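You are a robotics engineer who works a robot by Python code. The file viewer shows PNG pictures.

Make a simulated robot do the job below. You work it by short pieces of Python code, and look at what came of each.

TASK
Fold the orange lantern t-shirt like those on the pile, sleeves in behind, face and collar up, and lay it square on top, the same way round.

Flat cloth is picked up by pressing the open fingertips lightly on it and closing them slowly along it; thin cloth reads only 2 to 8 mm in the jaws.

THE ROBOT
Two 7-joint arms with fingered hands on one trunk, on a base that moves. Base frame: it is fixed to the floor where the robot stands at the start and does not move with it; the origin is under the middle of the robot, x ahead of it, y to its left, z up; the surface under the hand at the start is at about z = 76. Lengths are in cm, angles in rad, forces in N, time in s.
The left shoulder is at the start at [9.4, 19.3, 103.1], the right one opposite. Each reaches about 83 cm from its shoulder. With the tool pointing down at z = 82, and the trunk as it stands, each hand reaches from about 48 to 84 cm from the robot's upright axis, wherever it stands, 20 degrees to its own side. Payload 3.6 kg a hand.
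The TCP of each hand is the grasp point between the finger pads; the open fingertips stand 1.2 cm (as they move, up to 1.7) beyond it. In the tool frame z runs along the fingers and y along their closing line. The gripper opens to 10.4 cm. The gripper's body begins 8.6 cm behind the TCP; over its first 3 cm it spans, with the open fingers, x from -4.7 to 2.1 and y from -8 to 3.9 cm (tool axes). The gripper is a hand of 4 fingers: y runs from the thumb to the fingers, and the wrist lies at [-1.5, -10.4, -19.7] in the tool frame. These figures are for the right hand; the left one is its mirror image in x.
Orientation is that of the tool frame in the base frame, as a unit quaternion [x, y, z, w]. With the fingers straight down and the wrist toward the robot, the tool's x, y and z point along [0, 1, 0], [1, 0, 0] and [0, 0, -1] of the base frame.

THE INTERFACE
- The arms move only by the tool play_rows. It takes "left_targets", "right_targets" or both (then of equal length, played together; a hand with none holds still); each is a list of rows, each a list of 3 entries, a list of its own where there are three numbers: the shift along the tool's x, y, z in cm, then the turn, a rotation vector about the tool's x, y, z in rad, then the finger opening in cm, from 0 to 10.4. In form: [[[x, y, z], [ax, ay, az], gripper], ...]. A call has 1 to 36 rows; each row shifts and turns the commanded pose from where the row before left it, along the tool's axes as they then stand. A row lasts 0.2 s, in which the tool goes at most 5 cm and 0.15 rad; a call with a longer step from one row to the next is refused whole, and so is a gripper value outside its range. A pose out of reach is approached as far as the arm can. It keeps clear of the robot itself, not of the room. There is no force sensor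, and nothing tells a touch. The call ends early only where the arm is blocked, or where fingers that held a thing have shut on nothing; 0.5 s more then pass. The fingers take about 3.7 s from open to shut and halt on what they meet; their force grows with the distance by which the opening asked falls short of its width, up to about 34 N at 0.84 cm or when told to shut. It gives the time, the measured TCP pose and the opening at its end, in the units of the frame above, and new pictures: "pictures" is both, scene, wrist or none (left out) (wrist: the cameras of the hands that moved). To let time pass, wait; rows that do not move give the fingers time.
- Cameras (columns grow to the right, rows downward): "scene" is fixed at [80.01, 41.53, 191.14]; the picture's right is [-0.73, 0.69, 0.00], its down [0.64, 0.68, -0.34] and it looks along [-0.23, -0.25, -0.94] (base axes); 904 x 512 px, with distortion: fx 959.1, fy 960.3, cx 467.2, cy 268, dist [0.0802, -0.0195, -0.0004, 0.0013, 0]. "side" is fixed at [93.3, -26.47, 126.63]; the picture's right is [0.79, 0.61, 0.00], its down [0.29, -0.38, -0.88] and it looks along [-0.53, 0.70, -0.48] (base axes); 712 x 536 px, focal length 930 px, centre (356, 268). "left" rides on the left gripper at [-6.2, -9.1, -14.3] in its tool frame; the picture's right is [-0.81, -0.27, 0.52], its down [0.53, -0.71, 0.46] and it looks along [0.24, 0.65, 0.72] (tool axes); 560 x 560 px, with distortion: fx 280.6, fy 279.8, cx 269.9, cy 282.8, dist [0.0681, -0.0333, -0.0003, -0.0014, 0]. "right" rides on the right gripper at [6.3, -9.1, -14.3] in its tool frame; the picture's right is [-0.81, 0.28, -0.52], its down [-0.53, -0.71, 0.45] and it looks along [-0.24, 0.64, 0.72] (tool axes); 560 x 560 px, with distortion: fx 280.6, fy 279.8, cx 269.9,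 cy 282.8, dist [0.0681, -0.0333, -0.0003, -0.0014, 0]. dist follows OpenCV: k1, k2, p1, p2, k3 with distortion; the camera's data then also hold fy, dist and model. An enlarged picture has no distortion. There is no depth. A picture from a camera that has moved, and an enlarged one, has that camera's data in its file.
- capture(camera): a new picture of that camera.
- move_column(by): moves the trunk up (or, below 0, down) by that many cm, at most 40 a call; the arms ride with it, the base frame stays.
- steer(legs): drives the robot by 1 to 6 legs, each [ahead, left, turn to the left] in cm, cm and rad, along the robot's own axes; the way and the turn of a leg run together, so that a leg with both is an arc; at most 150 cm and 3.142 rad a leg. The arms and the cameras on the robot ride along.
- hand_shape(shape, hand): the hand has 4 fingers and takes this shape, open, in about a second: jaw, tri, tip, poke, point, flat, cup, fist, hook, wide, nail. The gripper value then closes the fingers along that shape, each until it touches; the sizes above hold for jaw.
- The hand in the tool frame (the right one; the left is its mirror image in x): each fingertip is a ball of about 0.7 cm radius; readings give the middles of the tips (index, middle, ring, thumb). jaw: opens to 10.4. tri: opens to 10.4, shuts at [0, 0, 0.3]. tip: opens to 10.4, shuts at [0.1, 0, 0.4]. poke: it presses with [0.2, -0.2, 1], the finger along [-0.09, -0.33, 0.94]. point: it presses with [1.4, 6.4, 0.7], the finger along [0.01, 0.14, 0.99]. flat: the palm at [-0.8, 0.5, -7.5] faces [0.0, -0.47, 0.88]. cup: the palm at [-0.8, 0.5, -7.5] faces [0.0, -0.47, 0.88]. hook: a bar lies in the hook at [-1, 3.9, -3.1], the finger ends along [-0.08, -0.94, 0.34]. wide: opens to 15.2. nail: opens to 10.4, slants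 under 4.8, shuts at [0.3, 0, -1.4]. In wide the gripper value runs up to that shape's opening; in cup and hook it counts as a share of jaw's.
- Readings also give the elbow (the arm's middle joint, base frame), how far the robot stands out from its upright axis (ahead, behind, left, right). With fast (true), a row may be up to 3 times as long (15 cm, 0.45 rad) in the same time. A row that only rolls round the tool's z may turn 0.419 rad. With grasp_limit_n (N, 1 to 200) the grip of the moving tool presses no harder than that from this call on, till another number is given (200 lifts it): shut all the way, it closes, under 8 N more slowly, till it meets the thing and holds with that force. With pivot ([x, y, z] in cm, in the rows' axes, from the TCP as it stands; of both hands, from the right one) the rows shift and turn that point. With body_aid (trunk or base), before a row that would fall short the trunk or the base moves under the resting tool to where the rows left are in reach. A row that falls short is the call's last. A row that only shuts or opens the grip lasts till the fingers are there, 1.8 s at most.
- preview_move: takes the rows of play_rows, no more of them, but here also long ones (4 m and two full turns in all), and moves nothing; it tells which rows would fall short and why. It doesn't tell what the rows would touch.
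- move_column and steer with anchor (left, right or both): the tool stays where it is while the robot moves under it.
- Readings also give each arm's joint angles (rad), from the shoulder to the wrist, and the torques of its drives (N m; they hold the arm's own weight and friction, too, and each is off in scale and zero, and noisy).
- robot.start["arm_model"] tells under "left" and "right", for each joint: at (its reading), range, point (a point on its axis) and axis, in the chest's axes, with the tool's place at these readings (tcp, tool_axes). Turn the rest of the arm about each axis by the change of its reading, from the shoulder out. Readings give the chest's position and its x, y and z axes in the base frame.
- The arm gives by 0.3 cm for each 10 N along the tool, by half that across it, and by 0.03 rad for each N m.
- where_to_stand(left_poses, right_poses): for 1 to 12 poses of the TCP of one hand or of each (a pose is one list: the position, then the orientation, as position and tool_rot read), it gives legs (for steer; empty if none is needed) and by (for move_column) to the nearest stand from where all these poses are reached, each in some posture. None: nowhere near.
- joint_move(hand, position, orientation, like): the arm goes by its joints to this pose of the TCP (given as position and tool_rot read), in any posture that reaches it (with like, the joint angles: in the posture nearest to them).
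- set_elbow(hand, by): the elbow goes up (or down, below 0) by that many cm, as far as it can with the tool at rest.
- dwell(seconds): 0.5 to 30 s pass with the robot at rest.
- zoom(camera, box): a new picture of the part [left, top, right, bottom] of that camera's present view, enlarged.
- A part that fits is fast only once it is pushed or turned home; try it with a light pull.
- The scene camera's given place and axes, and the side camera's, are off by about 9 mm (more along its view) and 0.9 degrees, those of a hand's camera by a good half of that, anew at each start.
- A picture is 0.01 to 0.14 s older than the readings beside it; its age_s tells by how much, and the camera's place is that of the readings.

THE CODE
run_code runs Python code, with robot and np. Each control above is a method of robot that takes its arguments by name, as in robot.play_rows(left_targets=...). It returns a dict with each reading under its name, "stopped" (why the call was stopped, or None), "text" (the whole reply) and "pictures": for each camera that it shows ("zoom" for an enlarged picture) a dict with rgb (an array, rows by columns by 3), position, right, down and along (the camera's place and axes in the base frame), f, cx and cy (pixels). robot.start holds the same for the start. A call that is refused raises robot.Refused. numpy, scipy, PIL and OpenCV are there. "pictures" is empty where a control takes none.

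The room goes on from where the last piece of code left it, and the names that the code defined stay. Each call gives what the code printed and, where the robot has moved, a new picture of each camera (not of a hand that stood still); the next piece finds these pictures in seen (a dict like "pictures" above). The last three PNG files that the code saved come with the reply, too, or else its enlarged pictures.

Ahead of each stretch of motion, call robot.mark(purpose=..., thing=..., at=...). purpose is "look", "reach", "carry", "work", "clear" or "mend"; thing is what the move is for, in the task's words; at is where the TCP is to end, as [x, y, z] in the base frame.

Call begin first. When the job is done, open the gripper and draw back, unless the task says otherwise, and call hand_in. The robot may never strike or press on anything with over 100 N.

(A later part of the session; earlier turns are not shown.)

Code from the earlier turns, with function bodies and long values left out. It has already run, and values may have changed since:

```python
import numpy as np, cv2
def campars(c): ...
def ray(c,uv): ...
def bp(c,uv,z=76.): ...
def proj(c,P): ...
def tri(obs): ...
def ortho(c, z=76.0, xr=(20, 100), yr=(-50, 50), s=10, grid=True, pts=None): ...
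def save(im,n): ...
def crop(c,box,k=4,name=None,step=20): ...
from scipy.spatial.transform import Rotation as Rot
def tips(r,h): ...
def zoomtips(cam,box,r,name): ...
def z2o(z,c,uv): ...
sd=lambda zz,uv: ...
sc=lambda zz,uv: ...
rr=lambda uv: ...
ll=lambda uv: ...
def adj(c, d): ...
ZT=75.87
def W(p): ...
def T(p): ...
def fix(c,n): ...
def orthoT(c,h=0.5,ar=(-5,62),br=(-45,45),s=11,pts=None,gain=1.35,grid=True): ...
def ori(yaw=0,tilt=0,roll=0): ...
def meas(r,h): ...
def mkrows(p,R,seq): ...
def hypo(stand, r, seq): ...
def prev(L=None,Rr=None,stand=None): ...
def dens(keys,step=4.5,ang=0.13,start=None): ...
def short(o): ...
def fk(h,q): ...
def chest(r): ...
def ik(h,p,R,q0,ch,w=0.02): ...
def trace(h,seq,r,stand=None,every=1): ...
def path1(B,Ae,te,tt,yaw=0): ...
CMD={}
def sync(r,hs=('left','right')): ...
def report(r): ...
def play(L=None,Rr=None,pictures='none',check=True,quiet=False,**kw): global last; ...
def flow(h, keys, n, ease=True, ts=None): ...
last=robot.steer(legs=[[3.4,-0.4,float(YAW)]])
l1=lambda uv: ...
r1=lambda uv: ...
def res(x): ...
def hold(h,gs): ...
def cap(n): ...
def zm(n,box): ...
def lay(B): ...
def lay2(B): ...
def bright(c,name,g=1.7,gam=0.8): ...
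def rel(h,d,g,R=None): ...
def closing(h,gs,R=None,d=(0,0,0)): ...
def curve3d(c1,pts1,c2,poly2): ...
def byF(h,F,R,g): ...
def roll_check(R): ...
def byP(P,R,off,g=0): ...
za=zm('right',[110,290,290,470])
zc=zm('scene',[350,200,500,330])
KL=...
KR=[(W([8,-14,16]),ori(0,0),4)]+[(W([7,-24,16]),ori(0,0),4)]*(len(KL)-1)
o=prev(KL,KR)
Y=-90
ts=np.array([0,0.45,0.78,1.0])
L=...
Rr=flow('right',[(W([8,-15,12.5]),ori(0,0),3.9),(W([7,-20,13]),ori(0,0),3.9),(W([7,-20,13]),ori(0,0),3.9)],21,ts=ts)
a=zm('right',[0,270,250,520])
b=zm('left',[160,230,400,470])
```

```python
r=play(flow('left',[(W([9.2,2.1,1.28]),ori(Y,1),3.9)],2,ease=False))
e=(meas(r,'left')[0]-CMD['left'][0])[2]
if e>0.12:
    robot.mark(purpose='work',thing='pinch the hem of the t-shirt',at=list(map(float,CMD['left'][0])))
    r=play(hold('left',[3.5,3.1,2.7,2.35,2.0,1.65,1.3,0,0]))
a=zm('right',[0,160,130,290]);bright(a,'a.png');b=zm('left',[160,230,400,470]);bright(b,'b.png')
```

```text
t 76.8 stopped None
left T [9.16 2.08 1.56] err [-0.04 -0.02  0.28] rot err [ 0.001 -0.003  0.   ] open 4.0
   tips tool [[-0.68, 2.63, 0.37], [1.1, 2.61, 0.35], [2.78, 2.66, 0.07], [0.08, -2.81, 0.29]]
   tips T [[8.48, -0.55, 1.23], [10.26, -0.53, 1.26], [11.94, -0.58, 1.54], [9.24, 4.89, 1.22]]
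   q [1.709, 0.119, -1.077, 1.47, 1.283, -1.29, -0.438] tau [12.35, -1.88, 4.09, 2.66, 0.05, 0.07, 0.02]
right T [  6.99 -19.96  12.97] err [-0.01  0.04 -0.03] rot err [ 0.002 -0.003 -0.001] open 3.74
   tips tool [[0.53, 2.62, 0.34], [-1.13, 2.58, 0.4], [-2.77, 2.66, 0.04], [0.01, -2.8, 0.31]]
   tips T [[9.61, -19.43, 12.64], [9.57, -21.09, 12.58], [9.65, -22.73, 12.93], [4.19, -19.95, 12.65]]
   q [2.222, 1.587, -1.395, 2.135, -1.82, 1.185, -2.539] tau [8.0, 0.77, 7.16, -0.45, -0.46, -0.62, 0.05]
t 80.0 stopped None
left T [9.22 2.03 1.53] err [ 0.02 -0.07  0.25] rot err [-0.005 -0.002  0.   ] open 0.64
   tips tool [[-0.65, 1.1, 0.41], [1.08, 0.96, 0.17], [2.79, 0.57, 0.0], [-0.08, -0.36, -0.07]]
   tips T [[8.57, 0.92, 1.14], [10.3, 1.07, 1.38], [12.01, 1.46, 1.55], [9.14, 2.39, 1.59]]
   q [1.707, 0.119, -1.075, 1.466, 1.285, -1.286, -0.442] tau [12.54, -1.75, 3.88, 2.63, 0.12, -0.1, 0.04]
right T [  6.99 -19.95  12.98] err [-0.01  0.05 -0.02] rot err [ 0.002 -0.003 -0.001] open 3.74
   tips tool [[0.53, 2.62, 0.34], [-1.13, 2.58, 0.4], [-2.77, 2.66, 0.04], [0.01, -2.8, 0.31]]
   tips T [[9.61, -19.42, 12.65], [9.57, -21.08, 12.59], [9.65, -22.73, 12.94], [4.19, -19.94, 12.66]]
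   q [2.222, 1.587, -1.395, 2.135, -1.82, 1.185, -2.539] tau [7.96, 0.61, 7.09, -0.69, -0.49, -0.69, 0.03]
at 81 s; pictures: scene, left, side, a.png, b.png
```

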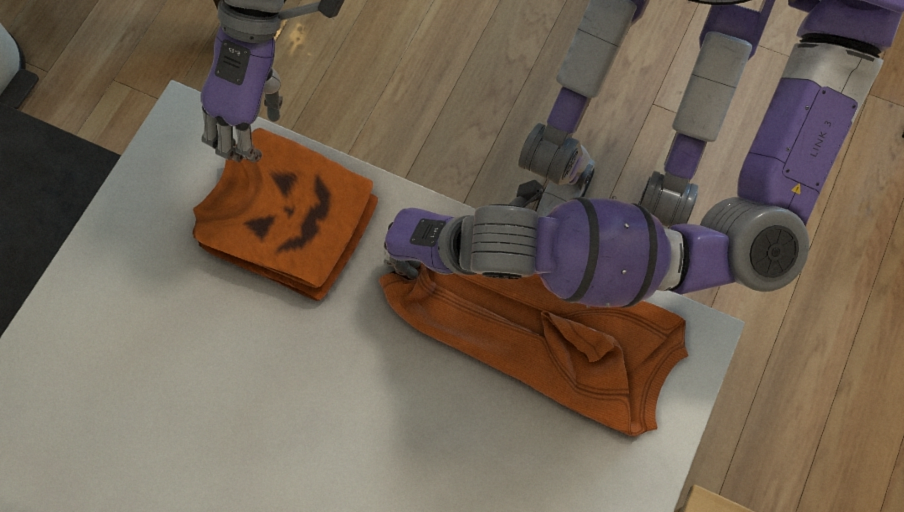

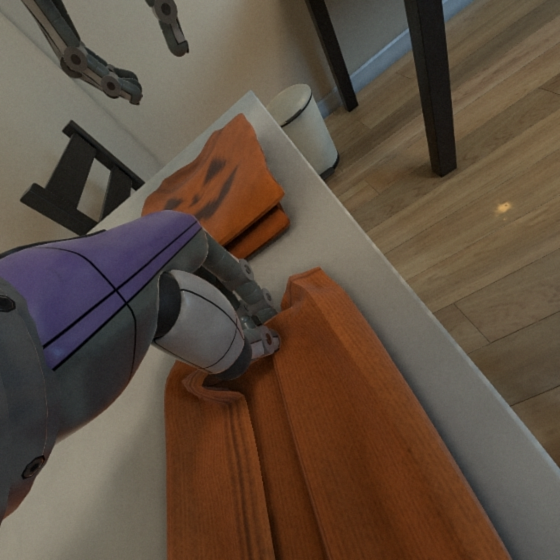

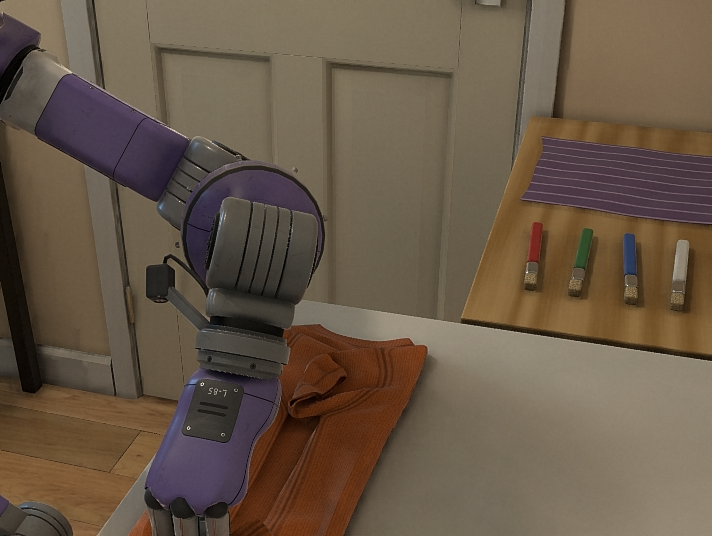

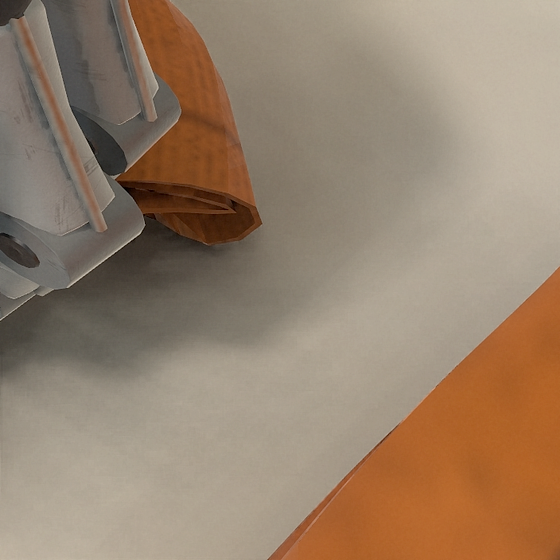

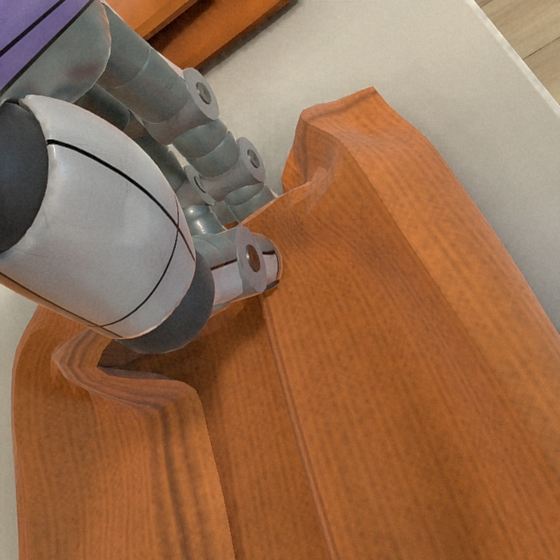

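```python
robot.mark(purpose='work',thing='fold the t-shirt in half, hem to shoulders',at=list(map(float,W([11,27.5,5]))))
r=play(flow('left',[(W([9.3,2.4,4.5]),ori(Y,-3),0),(W([9.5,3.9,8.6]),ori(Y,-4),0)],7))
a=zm('right',[0,60,240,300]);bright(a,'a.png');b=zm('scene',[330,190,560,370]);bright(b,'b.png')
```

```text
t 82.4 stopped None
left T [9.46 3.86 8.61] err [-0.04 -0.04  0.01] rot err [ 0.001 -0.003  0.002] open 0.12
   tips tool [[-0.74, 1.05, 0.54], [0.94, 0.77, 0.33], [2.75, 0.13, 0.05], [-0.2, -0.26, 0.08]]
   tips T [[8.73, 2.85, 7.99], [10.41, 3.12, 8.23], [12.21, 3.74, 8.56], [9.26, 4.13, 8.55]]
   q [1.874, 0.11, -1.047, 1.48, 1.363, -1.452, -0.349] tau [15.43, -2.19, 6.27, 2.6, 0.4, 0.42, 0.06]
right T [  7.02 -19.95  12.96] err [ 0.02  0.05 -0.04] rot err [ 0.002 -0.003 -0.001] open 3.74
   tips tool [[0.53, 2.62, 0.34], [-1.13, 2.58, 0.4], [-2.77, 2.66, 0.04], [0.01, -2.8, 0.31]]
   tips T [[9.64, -19.42, 12.63], [9.6, -21.08, 12.57], [9.67, -22.72, 12.92], [4.22, -19.94, 12.64]]
   q [2.224, 1.587, -1.393, 2.135, -1.819, 1.187, -2.539] tau [8.09, 0.99, 6.98, -0.92, -0.49, -0.65, 0.09]
at 83 s; pictures: scene, left, side, a.png, b.png
```

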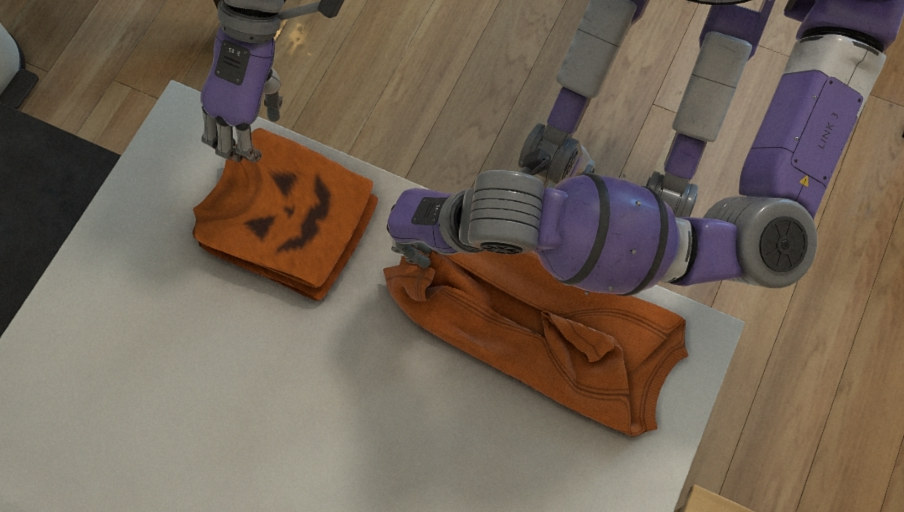

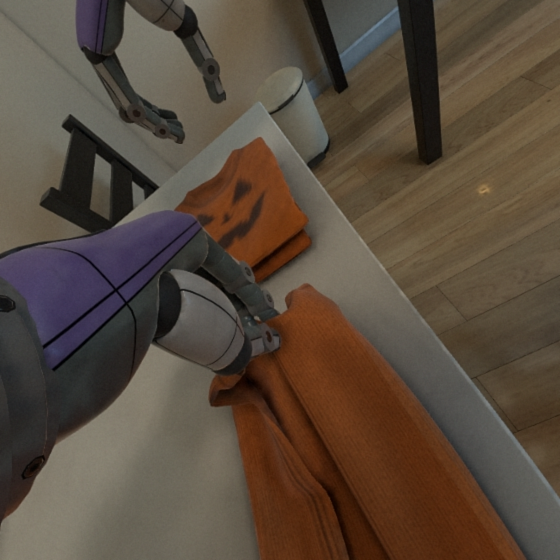

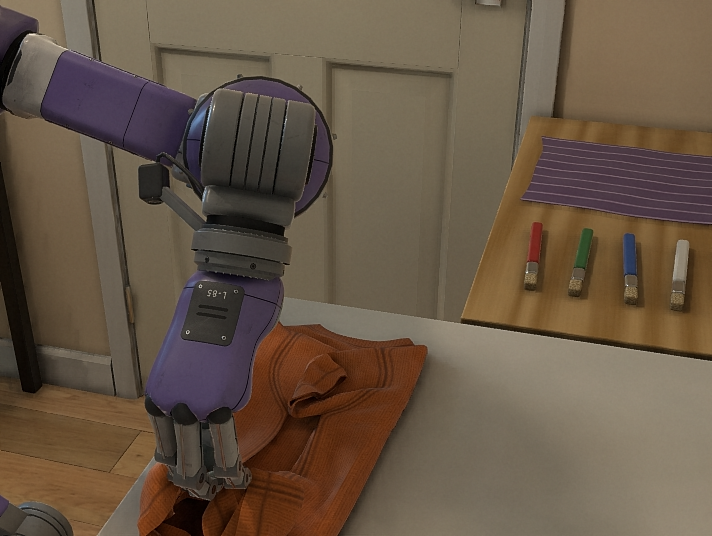

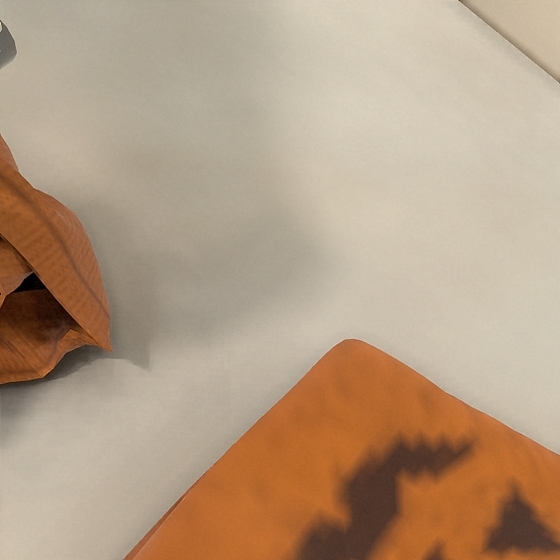

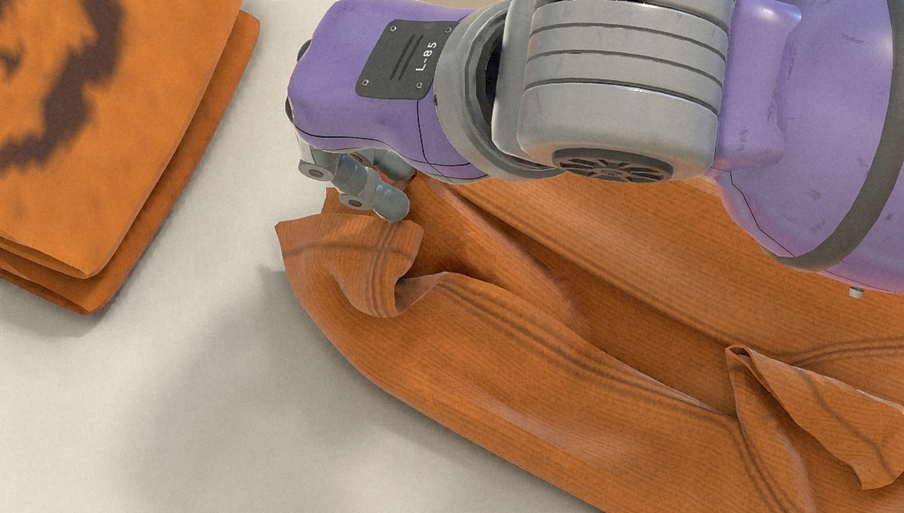

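```python
a=zm('side',[110,400,350,536]);bright(a,'a.png');b=zm('right',[0,120,150,270]);bright(b,'b.png');c=zm('left',[180,260,440,520]);bright(c,'c.png')
```

```text
at 83 s; pictures: a.png, b.png, c.png
```

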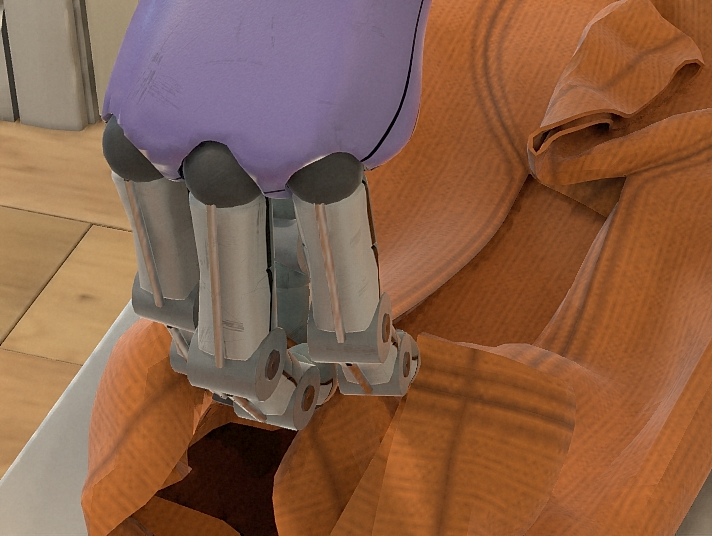

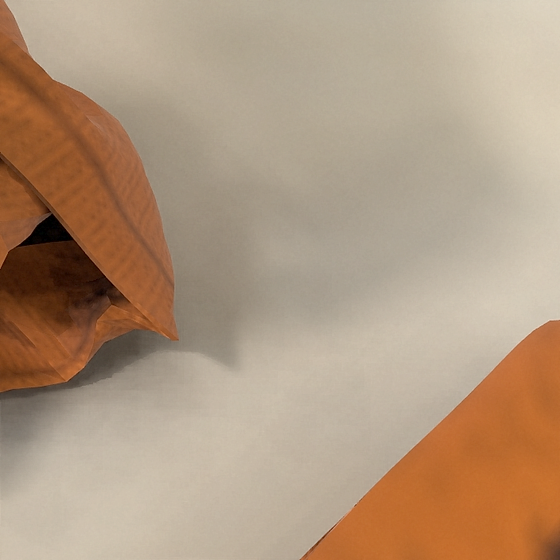

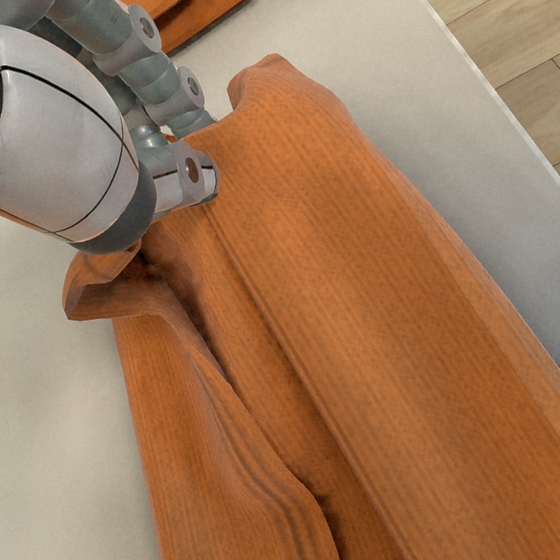

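```python
robot.mark(purpose='mend',thing='lay the hem of the t-shirt back down',at=list(map(float,W([9.2,1.9,1.6]))))
r=play(flow('left',[(W([9.3,2.2,4.5]),ori(Y,-2),0),(W([9.2,1.8,1.55]),ori(Y,1),0)],8),quiet=True)
L=[rel('left',[0,0,0],1.3),rel('left',[0,0,0],1.85),rel('left',[0,0,0],2.4),rel('left',[0,0,0],2.95),rel('left',[0,0,0.05],3.5),rel('left',[0,0,0.4],3.8),rel('left',[0,0,1.5],3.8),rel('left',[0.6,0,3.4],3.8),rel('left',[2,0.2,5.4],3.8),rel('left',[3.6,0.5,6.8],3.8),rel('left',[4.6,0.7,7.4],3.8)]
r=play(L)
a=zm('right',[0,140,170,310]);bright(a,'a.png');b=zm('left',[180,230,440,490]);bright(b,'b.png')
save(orthoT(cap('scene'),h=1.2,ar=(-3,32),br=(-10,42),s=17),'c.png')
```

```text
t 88.9 stopped None
left T [13.8   2.51  8.96] err [-0.    0.01  0.01] rot err [ 0.001 -0.001  0.002] open 3.74
   tips tool [[-0.65, 2.63, 0.47], [1.08, 2.6, 0.4], [2.83, 2.61, 0.04], [0.0, -2.76, 0.33]]
   tips T [[13.15, -0.13, 8.53], [14.88, -0.1, 8.6], [16.63, -0.1, 8.97], [13.79, 5.26, 8.58]]
   q [1.895, 0.054, -1.009, 1.257, 1.41, -1.381, -0.524] tau [15.82, -1.57, 5.36, 3.65, 0.53, 0.52, 0.11]
right T [  7.02 -19.96  12.97] err [ 0.02  0.04 -0.03] rot err [ 0.002 -0.003 -0.001] open 3.74
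   tips tool [[0.53, 2.62, 0.34], [-1.13, 2.58, 0.4], [-2.77, 2.66, 0.04], [0.01, -2.8, 0.31]]
   tips T [[9.64, -19.44, 12.64], [9.6, -21.1, 12.58], [9.68, -22.74, 12.93], [4.22, -19.95, 12.65]]
   q [2.224, 1.587, -1.393, 2.135, -1.82, 1.187, -2.539] tau [7.56, 1.12, 7.21, -1.26, -0.46, -0.8, 0.01]
at 89 s; pictures: scene, left, side, a.png, b.png, c.png
```

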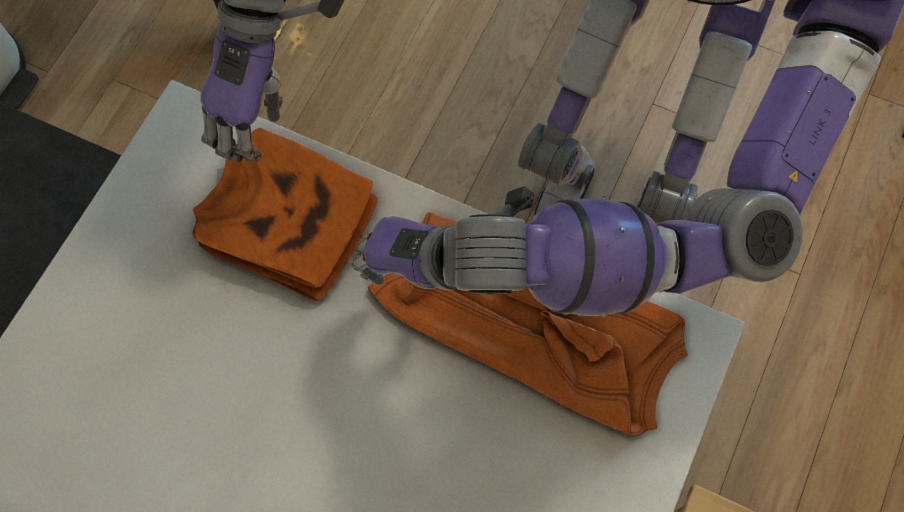

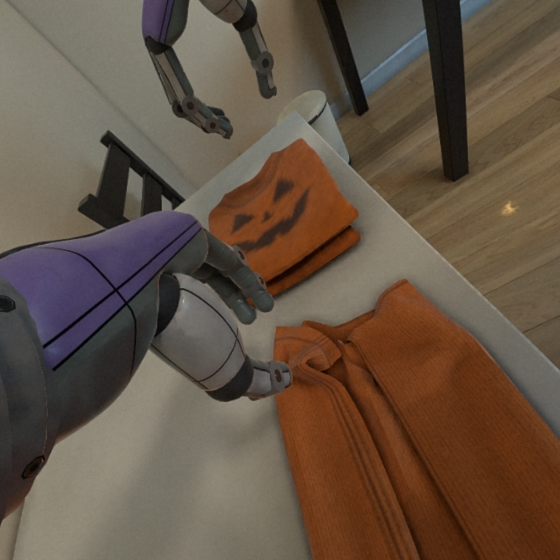

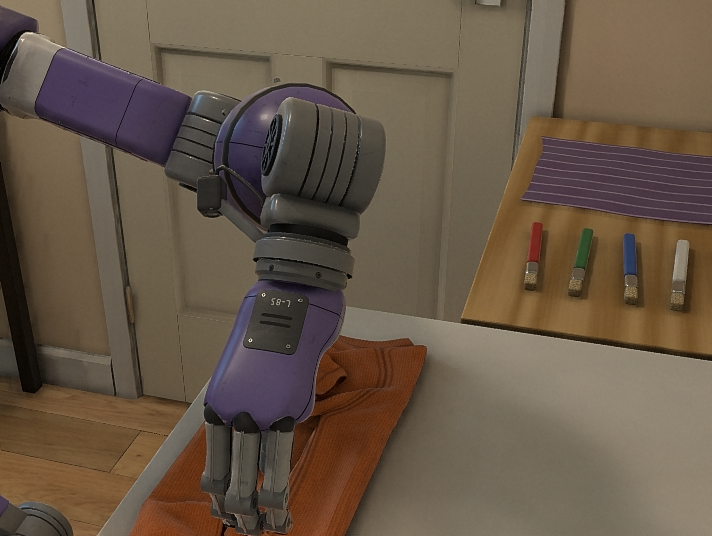

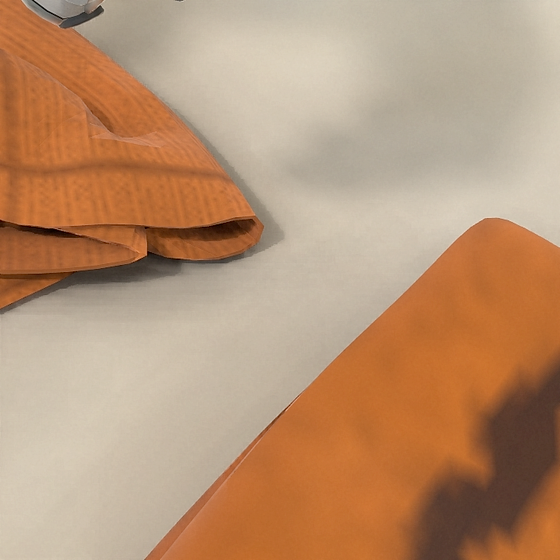

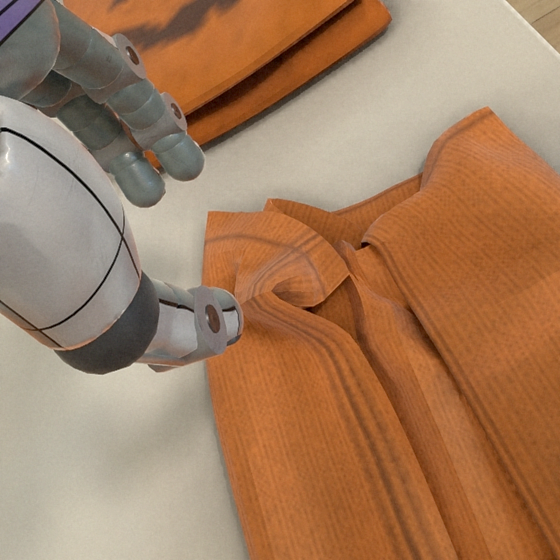

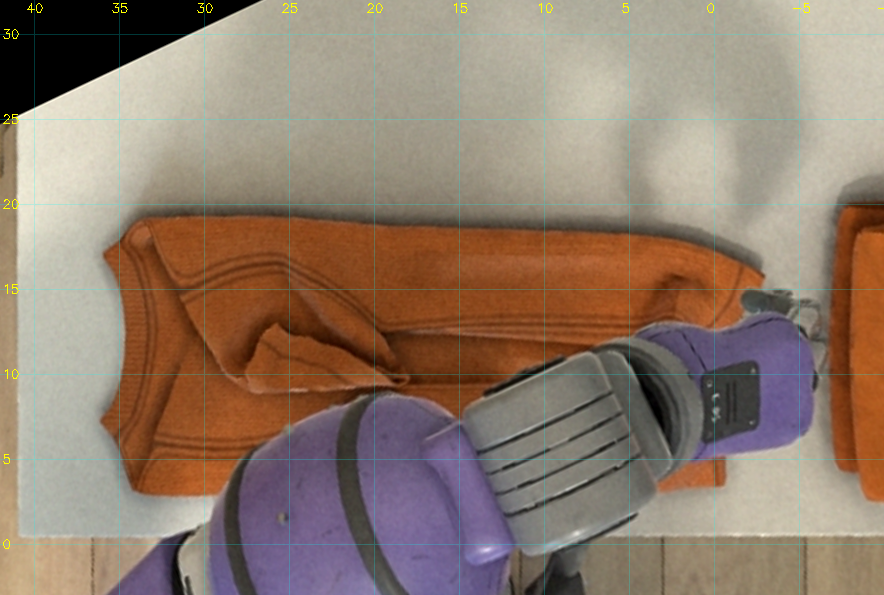

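```python
ch=chest(last);q0=np.array(last['right_joint angles'])
def fkw(h,q):
    p,R,pts,_=fk(h,q);return ch[0]+ch[1]@p,ch[1]@R,ch[0]+pts@ch[1].T
box=np.array([[x,y,z] for x in(-4.7,2.4) for y in(-4.5,4.5) for z in(1.1,-8)]+[[6.3,-9.1,-14.3],[0,-8,-9]])
tgt=(W([5.5,-9,11]),ori(90,15))
for g in ([2.0,1.0,-1.3,2.0,1.2,-1.2,-0.3],[1.7,0.9,-1.0,1.9,1.5,-1.2,-0.5]):
    q1,e=ik('right',*tgt,np.array(g),ch);print(np.round(q1,2),e)
    for t in np.linspace(0,1,11):
        p,R,pts=fkw('right',q0+(q1-q0)*t);B=T(p+box@R.T)
        print(round(t,1),np.round(T(p),1),'low',round(B[:,2].min(),1),'maxB',round(B[:,1].max(),1),'elbow',np.round(T(pts[3]),0))
```

```text
[ 1.74  1.28 -0.99  1.7   2.3  -1.37 -1.22] 0.0009983029570087064
0.0 [  7. -20.  13.] low 11.9 maxB -13.7 elbow [-29. -34.  28.]
0.1 [  7.7 -10.   16.4] low 12.8 maxB -7.4 elbow [-28. -34.  28.]
0.2 [ 9.2 -4.  24. ] low 18.7 maxB -1.8 elbow [-27. -34.  27.]
0.3 [12.5 -3.7 32.5] low 25.7 maxB -1.6 elbow [-26. -34.  27.]
0.4 [17.3 -8.5 38.1] low 28.2 maxB -4.5 elbow [-25. -34.  27.]
0.5 [ 22.3 -15.7  37.9] low 28.7 maxB -10.1 elbow [-24. -33.  27.]
0.6 [ 25.5 -21.8  31.8] low 23.5 maxB -14.5 elbow [-24. -33.  26.]
0.7 [ 25.2 -23.8  22.4] low 17.7 maxB -14.8 elbow [-23. -33.  26.]
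0.8 [ 21.1 -20.9  13.7] low 9.6 maxB -13.1 elbow [-22. -33.  25.]
0.9 [ 13.9 -14.9   9.4] low 7.1 maxB -9.8 elbow [-21. -32.  24.]
1.0 [ 5.5 -9.  11. ] low 8.8 maxB -4.4 elbow [-21. -32.  23.]
[ 1.53  1.22 -0.7   1.7   2.21 -1.45 -1.15] 0.0007214379766027716
0.0 [  7. -20.  13.] low 11.9 maxB -13.7 elbow [-29. -34.  28.]
0.1 [ 8.  -9.8 16.8] low 13.3 maxB -7.2 elbow [-28. -34.  28.]
0.2 [ 9.6 -3.7 24.7] low 19.5 maxB -1.4 elbow [-27. -34.  27.]
0.3 [12.8 -3.3 33.6] low 26.8 maxB -1.1 elbow [-26. -34.  27.]
0.4 [17.5 -8.2 39.5] low 29.5 maxB -4.1 elbow [-25. -33.  27.]
0.5 [ 22.5 -15.6  39.4] low 30.2 maxB -9.9 elbow [-24. -33.  26.]
0.6 [ 25.8 -21.7  33.2] low 24.8 maxB -14.2 elbow [-23. -33.  25.]
0.7 [ 25.7 -23.6  23.5] low 18.8 maxB -14.5 elbow [-22. -33.  24.]
0.8 [ 21.6 -20.6  14.4] low 10.4 maxB -12.9 elbow [-21. -32.  23.]
0.9 [ 14.2 -14.6   9.7] low 7.5 maxB -9.4 elbow [-21. -32.  22.]
1.0 [ 5.5 -9.  11. ] low 8.8 maxB -4.4 elbow [-20. -31.  21.]
at 89 s; pictures: none, as the robot has not moved
```

```python
X,e=tri([(a,(258,220)),(b,(208,211))]);print('far corner',T(X),e)
X,e=tri([(a,(147,255)),(b,(268,199))]);print('back loop corner',T(X),e)
for o in curve3d(a,[(130,265),(90,272),(40,276),(2,277)],b,[(268,199),(300,203),(333,212),(355,222)]):print('back edge',o)
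for o in curve3d(a,[(70,277),(35,293),(2,308)],b,[(300,222),(333,212),(375,195),(420,175)]):print('front edge',o)
for o in curve3d(a,[(220,218),(170,228),(100,226),(40,226),(2,222)],b,[(208,211),(265,211),(300,218),(325,240),(350,272)]):print('flap edge',o)
print('shadow edge',T(bp(a,[(283,237),(230,280),(120,300),(30,312)],ZT)))
print('front edge on table',T(bp(b,[(333,212),(420,175)],ZT+0.3)),T(bp(a,[(235,256),(190,262),(150,255),(70,277),(2,308)],ZT+0.3)))
a2=zm('right',[0,180,100,280]);bright(a2,'a.png');b2=zm('left',[260,270,430,400]);bright(b2,'b.png');c2=zm('scene',[350,260,440,330]);bright(c2,'c.png')
```

```text
far corner [15.757 -2.755  1.286] [0.057619108704733135, 0.05761910870473708]
back loop corner [12.945 -1.728  1.258] [0.08322781775420454, 0.0832278177542144]
back edge (array([12.63, -1.59,  1.08]), np.float64(0.3))
back edge (array([11.94, -1.1 ,  0.95]), np.float64(0.1))
back edge (array([11.21, -0.43,  0.85]), np.float64(0.0))
back edge (array([10.7 ,  0.06,  0.83]), np.float64(0.3))
front edge (array([11.96, -0.5 ,  0.15]), np.float64(0.1))
front edge (array([11.1 , -0.31,  0.13]), np.float64(0.1))
front edge (array([10.3 , -0.17,  0.15]), np.float64(0.3))
flap edge (array([15.03, -2.23,  1.55]), np.float64(0.3))
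flap edge (array([13.99, -1.62,  1.45]), np.float64(0.3))
flap edge (array([12.8 , -0.73,  1.73]), np.float64(0.1))
flap edge (array([11.93,  0.05,  1.75]), np.float64(0.3))
flap edge (array([11.58,  0.68,  1.63]), np.float64(0.2))
shadow edge [[16.662 -2.986  0.   ]
 [14.432 -2.978  0.   ]
 [12.172 -1.62   0.   ]
 [10.637 -0.55   0.   ]]
front edge on table [[10.729 -0.139  0.3  ]
 [ 6.93   0.306  0.3  ]] [[15.021 -2.69   0.3  ]
 [14.094 -2.077  0.3  ]
 [13.643 -1.305  0.3  ]
 [11.88  -0.575  0.3  ]
 [10.233 -0.249  0.3  ]]
at 89 s; pictures: a.png, b.png, c.png
```

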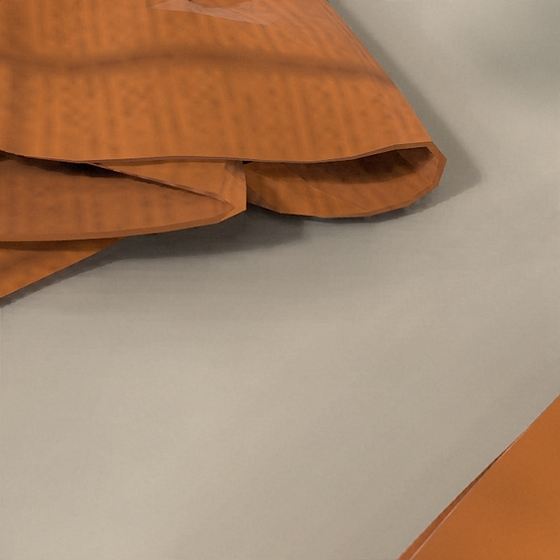

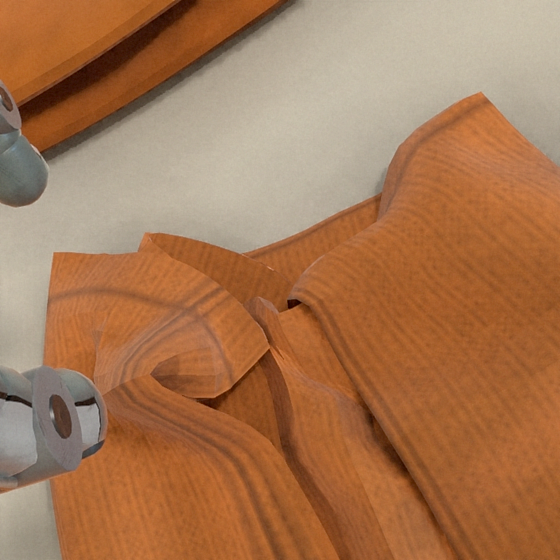

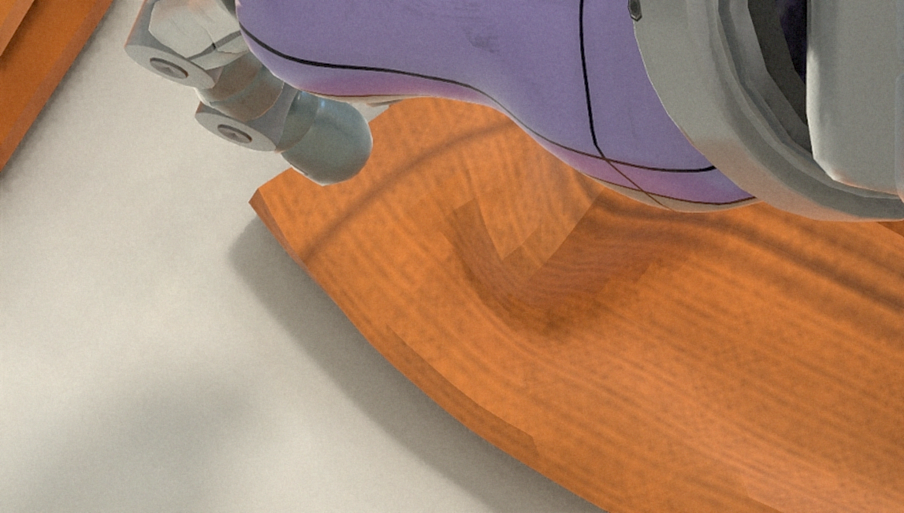

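```python
tgt=(W([5.5,-12,12]),ori(90,15))
q1,e=ik('right',*tgt,np.array([2.0,1.0,-1.3,2.0,1.2,-1.2,-0.3]),ch);print(np.round(q1,2),e)
# is the whole fold in reach in that posture?
r_h=dict(last);r_h['right_joint angles']=list(q1);r_h['right_position']=list(tgt[0]);r_h['right_tool_rot']=list(Rot.from_matrix(tgt[1]).as_quat())
trace('right',[(W([5.5,0,2.5]),ori(90,20),3),(W([5.5,3,9]),ori(90,15),0),(W([5.5,15,17]),ori(90,0),0),(W([6,29,5]),ori(90,-15),0)],r_h,None,2)
```

```text
[ 1.77  1.3  -1.    1.62  2.33 -1.45 -1.27] 0.0010040335739308637
r 0 [56. -6. 85.] [ 1.71  1.28 -1.    1.69  2.32 -1.35 -1.27] err 0.00 elbow [ 40. -37.  99.]
r 2 [54. -1. 81.] [ 1.59  1.2  -1.01  1.77  2.26 -1.16 -1.25] err 0.00 elbow [ 41. -36.  96.]
r 4 [52.  3. 82.] [ 1.62  1.12 -1.01  1.86  2.14 -1.11 -1.07] err 0.00 elbow [ 42. -34.  95.]
r 6 [50.  8. 87.] [ 1.81  0.99 -1.03  1.93  1.99 -1.19 -0.74] err 0.00 elbow [ 45. -30.  97.]
r 8 [48. 13. 91.] [ 2.01  0.77 -1.1   1.92  1.86 -1.29 -0.44] err 0.00 elbow [ 49. -24. 100.]
r 10 [46. 19. 90.] [ 2.11  0.55 -1.2   1.84  1.74 -1.33 -0.28] err 0.00 elbow [ 50. -17. 101.]
r 12 [44. 24. 86.] [ 2.1   0.35 -1.32  1.73  1.61 -1.32 -0.21] err 0.00 elbow [ 50. -10. 101.]
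r 14 [42. 29. 81.] [ 2.09  0.12 -1.43  1.53  1.52 -1.31 -0.18] err 0.00 elbow [ 48.  -4. 100.]
at 89 s; pictures: none, as the robot has not moved
```

```python
tgt=(W([5.5,-13,13.5]),ori(90,15))
q1,e=ik('right',*tgt,q1,ch)
robot.mark(purpose='reach',thing='near hem corner of the t-shirt',at=list(map(float,W([5.5,0,2.5]))))
try:
    r=robot.joint_move(hand='right',position=list(map(float,tgt[0])),orientation=list(map(float,Rot.from_matrix(tgt[1]).as_quat())),like=list(map(float,q1)))
    last=r;CMD['right']=tgt;report(r)
    a=zm('right',[150,150,430,430]);bright(a,'a.png')
except robot.Refused as ex: print('refused',ex)
```

```text
t 94.1 stopped None
left T [13.77  2.51  8.89] err [-0.03  0.01 -0.06] rot err [ 0.001 -0.001  0.004] open 3.74
   tips tool [[-0.65, 2.63, 0.47], [1.08, 2.6, 0.4], [2.83, 2.61, 0.04], [0.0, -2.76, 0.33]]
   tips T [[13.13, -0.13, 8.46], [14.86, -0.09, 8.53], [16.61, -0.09, 8.9], [13.75, 5.26, 8.51]]
   q [1.892, 0.054, -1.009, 1.258, 1.407, -1.379, -0.524] tau [15.62, -1.76, 5.69, 3.35, 0.44, 0.48, 0.07]
right T [  5.48 -12.97  13.54] err [-0.02  0.03  0.04] rot err [-0.     0.001  0.001] open 3.74
   tips tool [[0.53, 2.62, 0.34], [-1.13, 2.58, 0.4], [-2.77, 2.66, 0.04], [0.01, -2.8, 0.31]]
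   tips T [[4.95, -10.35, 13.89], [6.61, -10.37, 13.82], [8.25, -10.39, 14.19], [5.47, -15.6, 12.52]]
   q [1.74, 1.293, -0.899, 1.588, 2.321, -1.522, -1.246] tau [11.31, 6.47, 7.14, 0.3, 1.18, 0.4, 0.07]
at 94 s; pictures: scene, right, side, a.png
```

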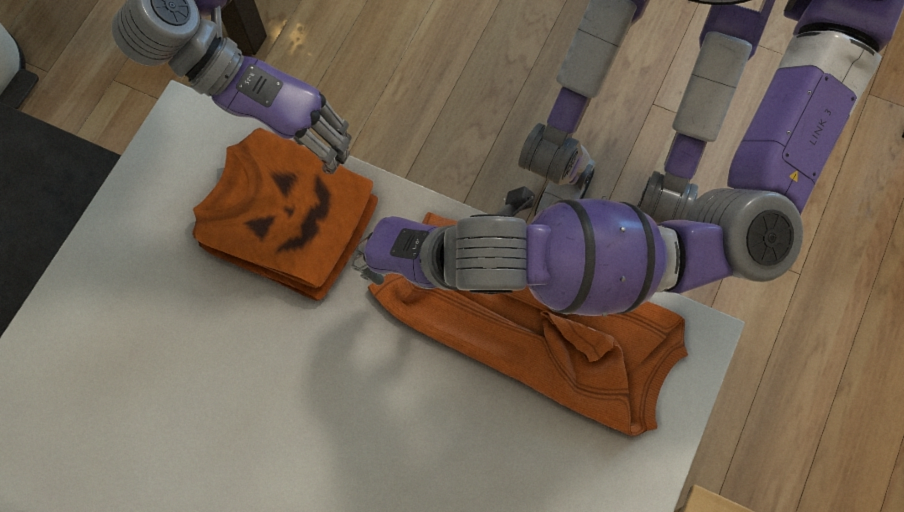

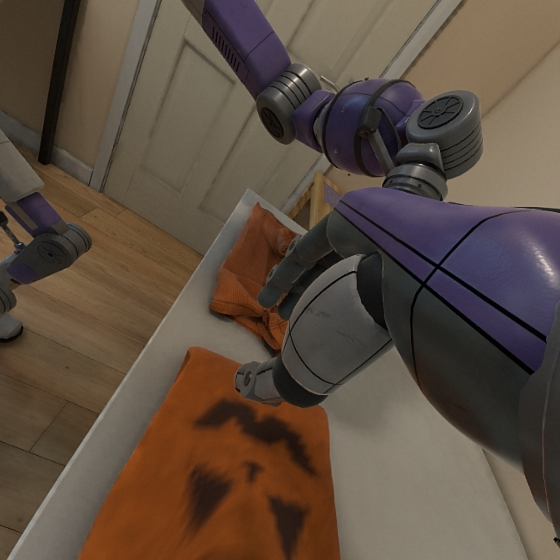

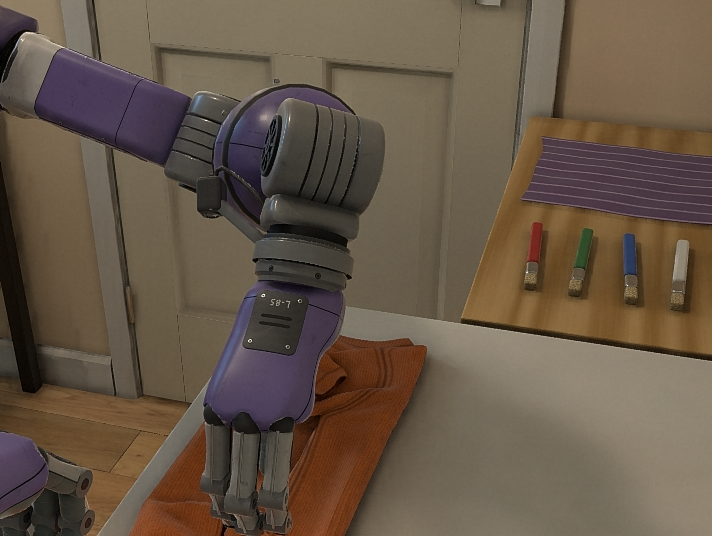

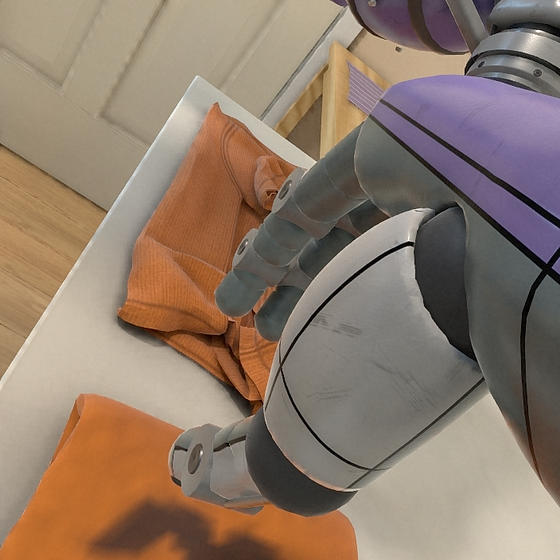

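```python
a=zm('right',[200,265,295,360]);bright(a,'a.png');b=zm('left',[320,260,430,370]);bright(b,'b.png')
```

```text
at 94 s; pictures: a.png, b.png
```

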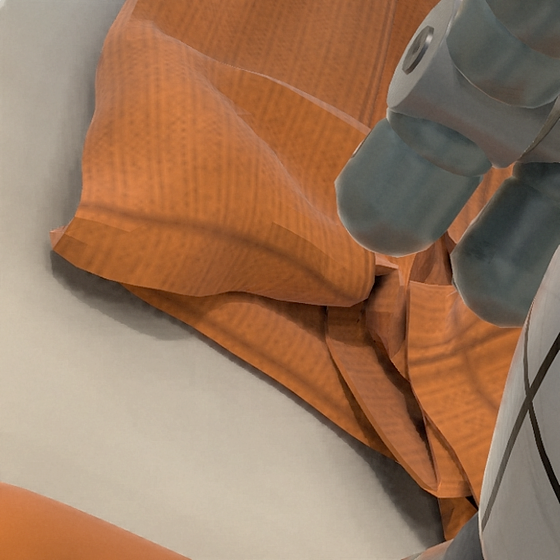

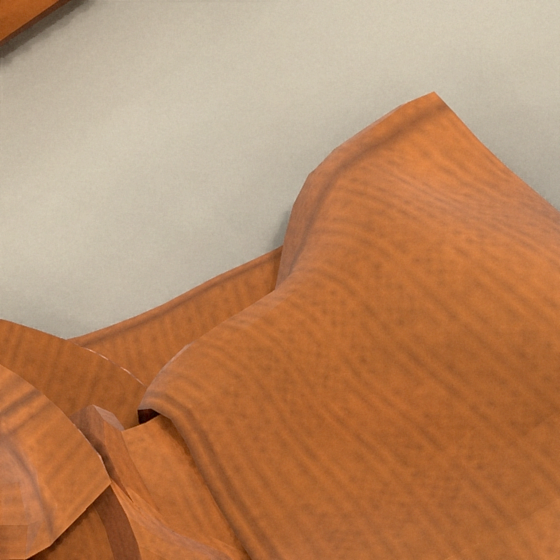

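```python
X,e=tri([(a,(51,232)),(b,(434,92))]);print('near corner',T(X),e)
X,e=tri([(a,(370,298)),(b,(139,412))]);print('flap corner',T(X),e)
for o in curve3d(a,[(80,268),(120,283),(160,291),(200,296),(240,292),(290,302),(340,306)],b,[(434,92),(385,116),(335,148),(306,180),(288,220),(278,280),(240,312),(195,340),(160,370),(139,412)]):print('flap edge',o)
for o in curve3d(a,[(100,212),(150,220),(200,225),(250,238),(300,264)],b,[(444,104),(400,135),(350,168),(322,200),(300,250),(280,290)]):print('stitch',o)
print('front edge',T(bp(a,[(122,287),(200,332),(300,400),(385,455)],ZT+0.15)))
print('shadow',T(bp(a,[(52,272),(110,315),(180,338)],ZT)))
```

```text
near corner [ 3.486 -0.457  1.095] [0.07988629786448102, 0.07988629786449515]
flap corner [10.242  2.233  1.703] [0.22864843760728018, 0.22864843760730402]
flap edge (array([ 4.45, -0.66,  0.83]), np.float64(1.1))
flap edge (array([ 5.32, -0.5 ,  0.88]), np.float64(0.8))
flap edge (array([ 6.17, -0.08,  0.85]), np.float64(0.5))
flap edge (array([7.14, 0.84, 0.45]), np.float64(0.3))
flap edge (array([7.84, 1.19, 0.83]), np.float64(0.5))
flap edge (array([8.91, 1.44, 1.1 ]), np.float64(1.0))
flap edge (array([10.03,  2.04,  1.23]), np.float64(0.2))
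stitch (array([4.2 , 0.22, 1.6 ]), np.float64(0.4))
stitch (array([5.15, 0.46, 1.9 ]), np.float64(0.3))
stitch (array([6.16, 1.02, 2.01]), np.float64(0.6))
stitch (array([7.34, 1.68, 1.85]), np.float64(12.7))
stitch (array([8.52, 1.55, 2.08]), np.float64(91.4))
front edge [[ 5.555  0.179  0.15 ]
 [ 7.493  0.212  0.15 ]
 [10.121 -0.014  0.15 ]
 [12.398 -0.137  0.15 ]]
shadow [[ 4.113 -0.328  0.   ]
 [ 5.581 -0.547  0.   ]
 [ 7.165 -0.092  0.   ]]
at 94 s; pictures: none, as the robot has not moved
```

```python
KL=[(W([14.0,0,6]),ori(-90,0),4.4),(W([14.0,-0.6,1.25]),ori(-90,-0.5),4.4)]
KR=[(W([5.3,-0.8,7]),ori(90,6),3.7),(W([5.3,0.9,1.22]),ori(90,2.8),3.7)]
robot.mark(purpose='reach',thing='both hem corners of the t-shirt',at=list(map(float,KR[-1][0])))
ts=np.array([0,0.62,1.0])
r=play(flow('left',KL,14,ts=ts),flow('right',KR,14,ts=ts))
a=zm('right',[170,230,370,430]);bright(a,'a.png');b=zm('left',[170,230,370,430]);bright(b,'b.png')
```

```text
t 97.4 stopped None
left T [13.98 -0.59  1.54] err [-0.02  0.01  0.29] rot err [ 0.003 -0.002  0.002] open 4.38
   tips tool [[-0.73, 2.85, 0.37], [1.09, 2.86, 0.4], [2.84, 2.92, 0.12], [0.08, -2.89, 0.31]]
   tips T [[13.26, -3.44, 1.13], [15.08, -3.44, 1.11], [16.83, -3.5, 1.39], [14.06, 2.31, 1.26]]
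   q [1.843, -0.031, -1.141, 1.1, 1.386, -1.234, -0.6] tau [12.98, -1.7, 3.14, 2.22, 0.08, -0.02, -0.01]
right T [5.28 1.   1.57] err [-0.02  0.1   0.35] rot err [ 0.008 -0.003  0.   ] open 3.6
   tips tool [[0.54, 2.53, 0.43], [-1.16, 2.47, 0.3], [-2.8, 2.61, 0.04], [0.04, -2.68, 0.34]]
   tips T [[4.74, 3.55, 1.28], [6.44, 3.48, 1.41], [8.08, 3.61, 1.68], [5.24, -1.66, 1.08]]
   q [1.658, 1.054, -1.087, 1.901, 1.847, -1.169, -0.885] tau [9.61, 6.13, 5.18, 0.56, -0.3, -0.06, -0.03]
at 97 s; pictures: scene, right, left, side, a.png, b.png
```

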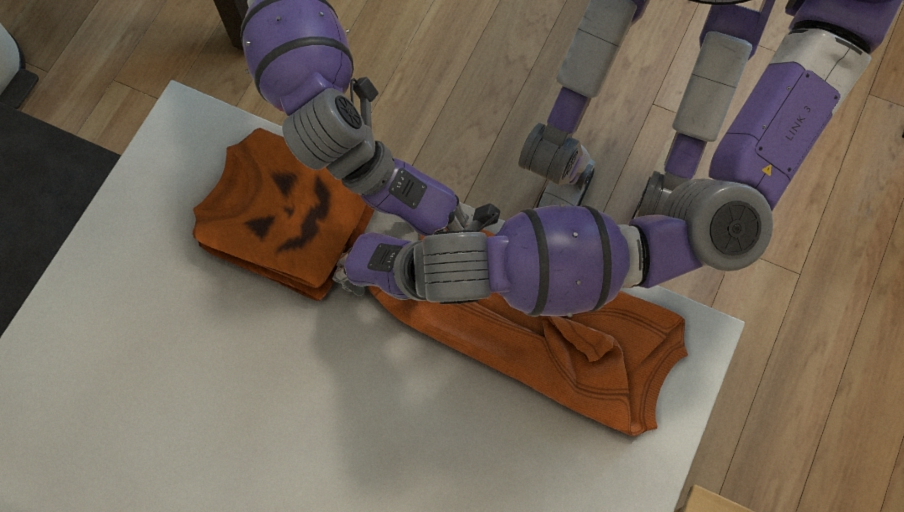

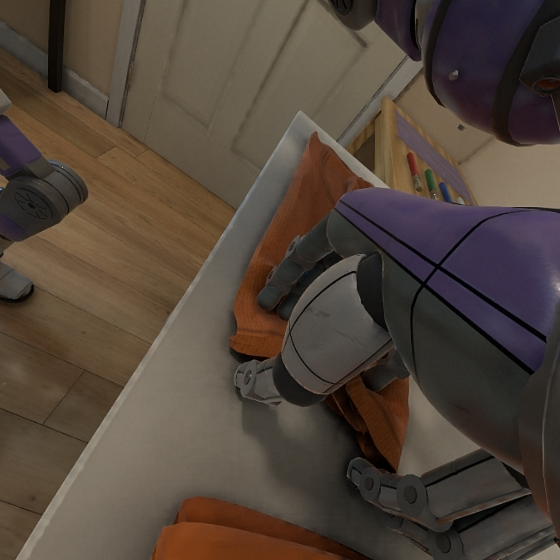

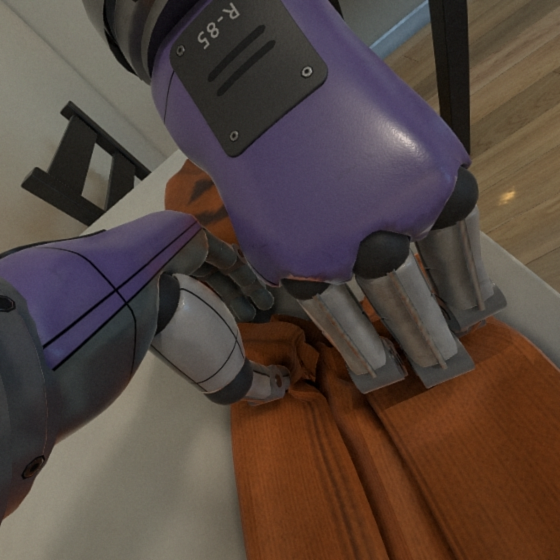

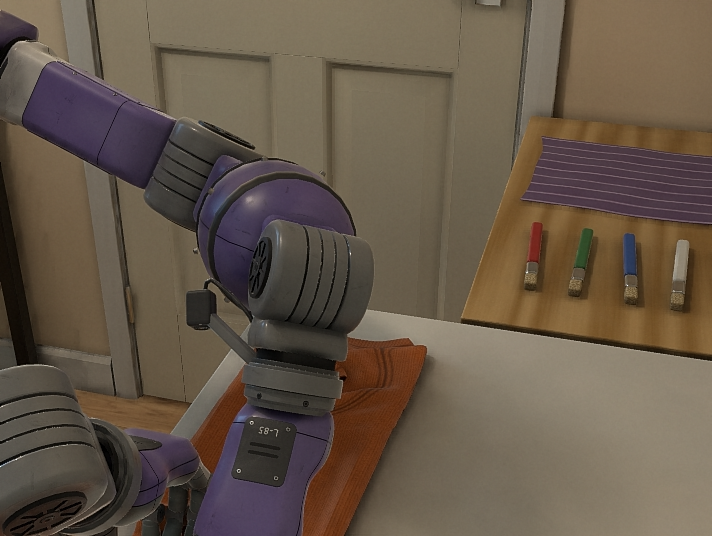

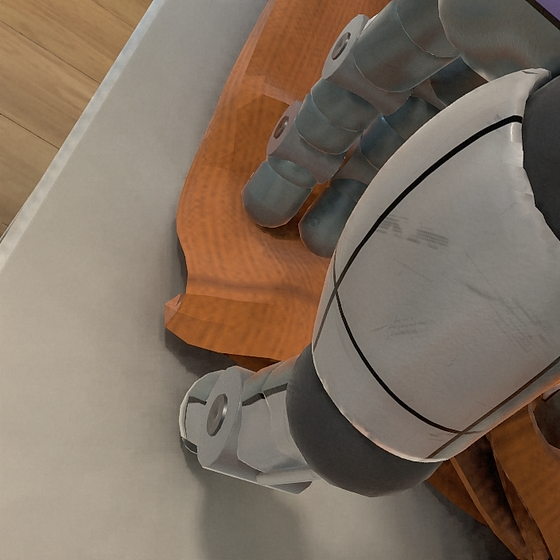

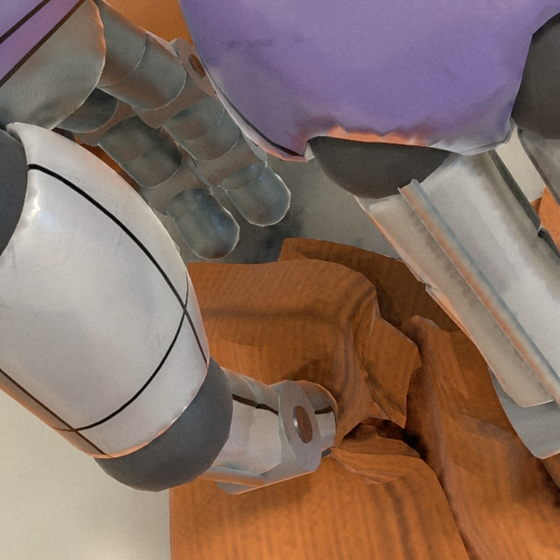

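```python
robot.mark(purpose='work',thing='pinch both hem corners of the t-shirt',at=list(map(float,W([5.3,2,1.3]))))
gl=[4.0,3.6,3.2,2.8,2.4,2.0,1.65,1.3,0,0]
gr=[3.7,3.35,3.0,2.65,2.3,1.95,1.62,1.3,0,0]
r=play(closing('left',gl,None,(0,1.5,0)),closing('right',gr,None,(0,1.0,0)))
a=zm('right',[170,230,370,430]);bright(a,'a.png');b=zm('left',[170,230,370,430]);bright(b,'b.png')
```

```text
t 100.5 stopped None
left T [13.94  0.89  1.43] err [-0.06 -0.01  0.18] rot err [-0.     0.002  0.002] open 0.49
   tips tool [[-0.55, 1.13, 0.47], [1.22, 0.79, 0.35], [2.8, 0.51, 0.04], [-0.1, -0.3, 0.07]]
   tips T [[13.4, -0.24, 0.95], [15.16, 0.11, 1.07], [16.74, 0.39, 1.38], [13.84, 1.19, 1.36]]
   q [1.827, 0.016, -1.131, 1.154, 1.389, -1.243, -0.597] tau [13.98, -1.49, 4.52, 3.03, 0.07, 0.21, 0.0]
right T [5.33 1.9  1.5 ] err [0.03 0.   0.28] rot err [ 0.003 -0.004  0.   ] open 0.26
   tips tool [[0.5, 0.69, 0.36], [-1.06, 0.46, 0.12], [-2.72, 0.43, 0.05], [0.0, -0.19, 0.04]]
   tips T [[4.84, 2.61, 1.17], [6.39, 2.37, 1.41], [8.05, 2.34, 1.48], [5.33, 1.71, 1.45]]
   q [1.662, 1.033, -1.091, 1.908, 1.824, -1.166, -0.855] tau [10.25, 5.93, 4.38, 1.4, -0.08, -0.12, 0.05]
at 101 s; pictures: scene, right, left, side, a.png, b.png
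```

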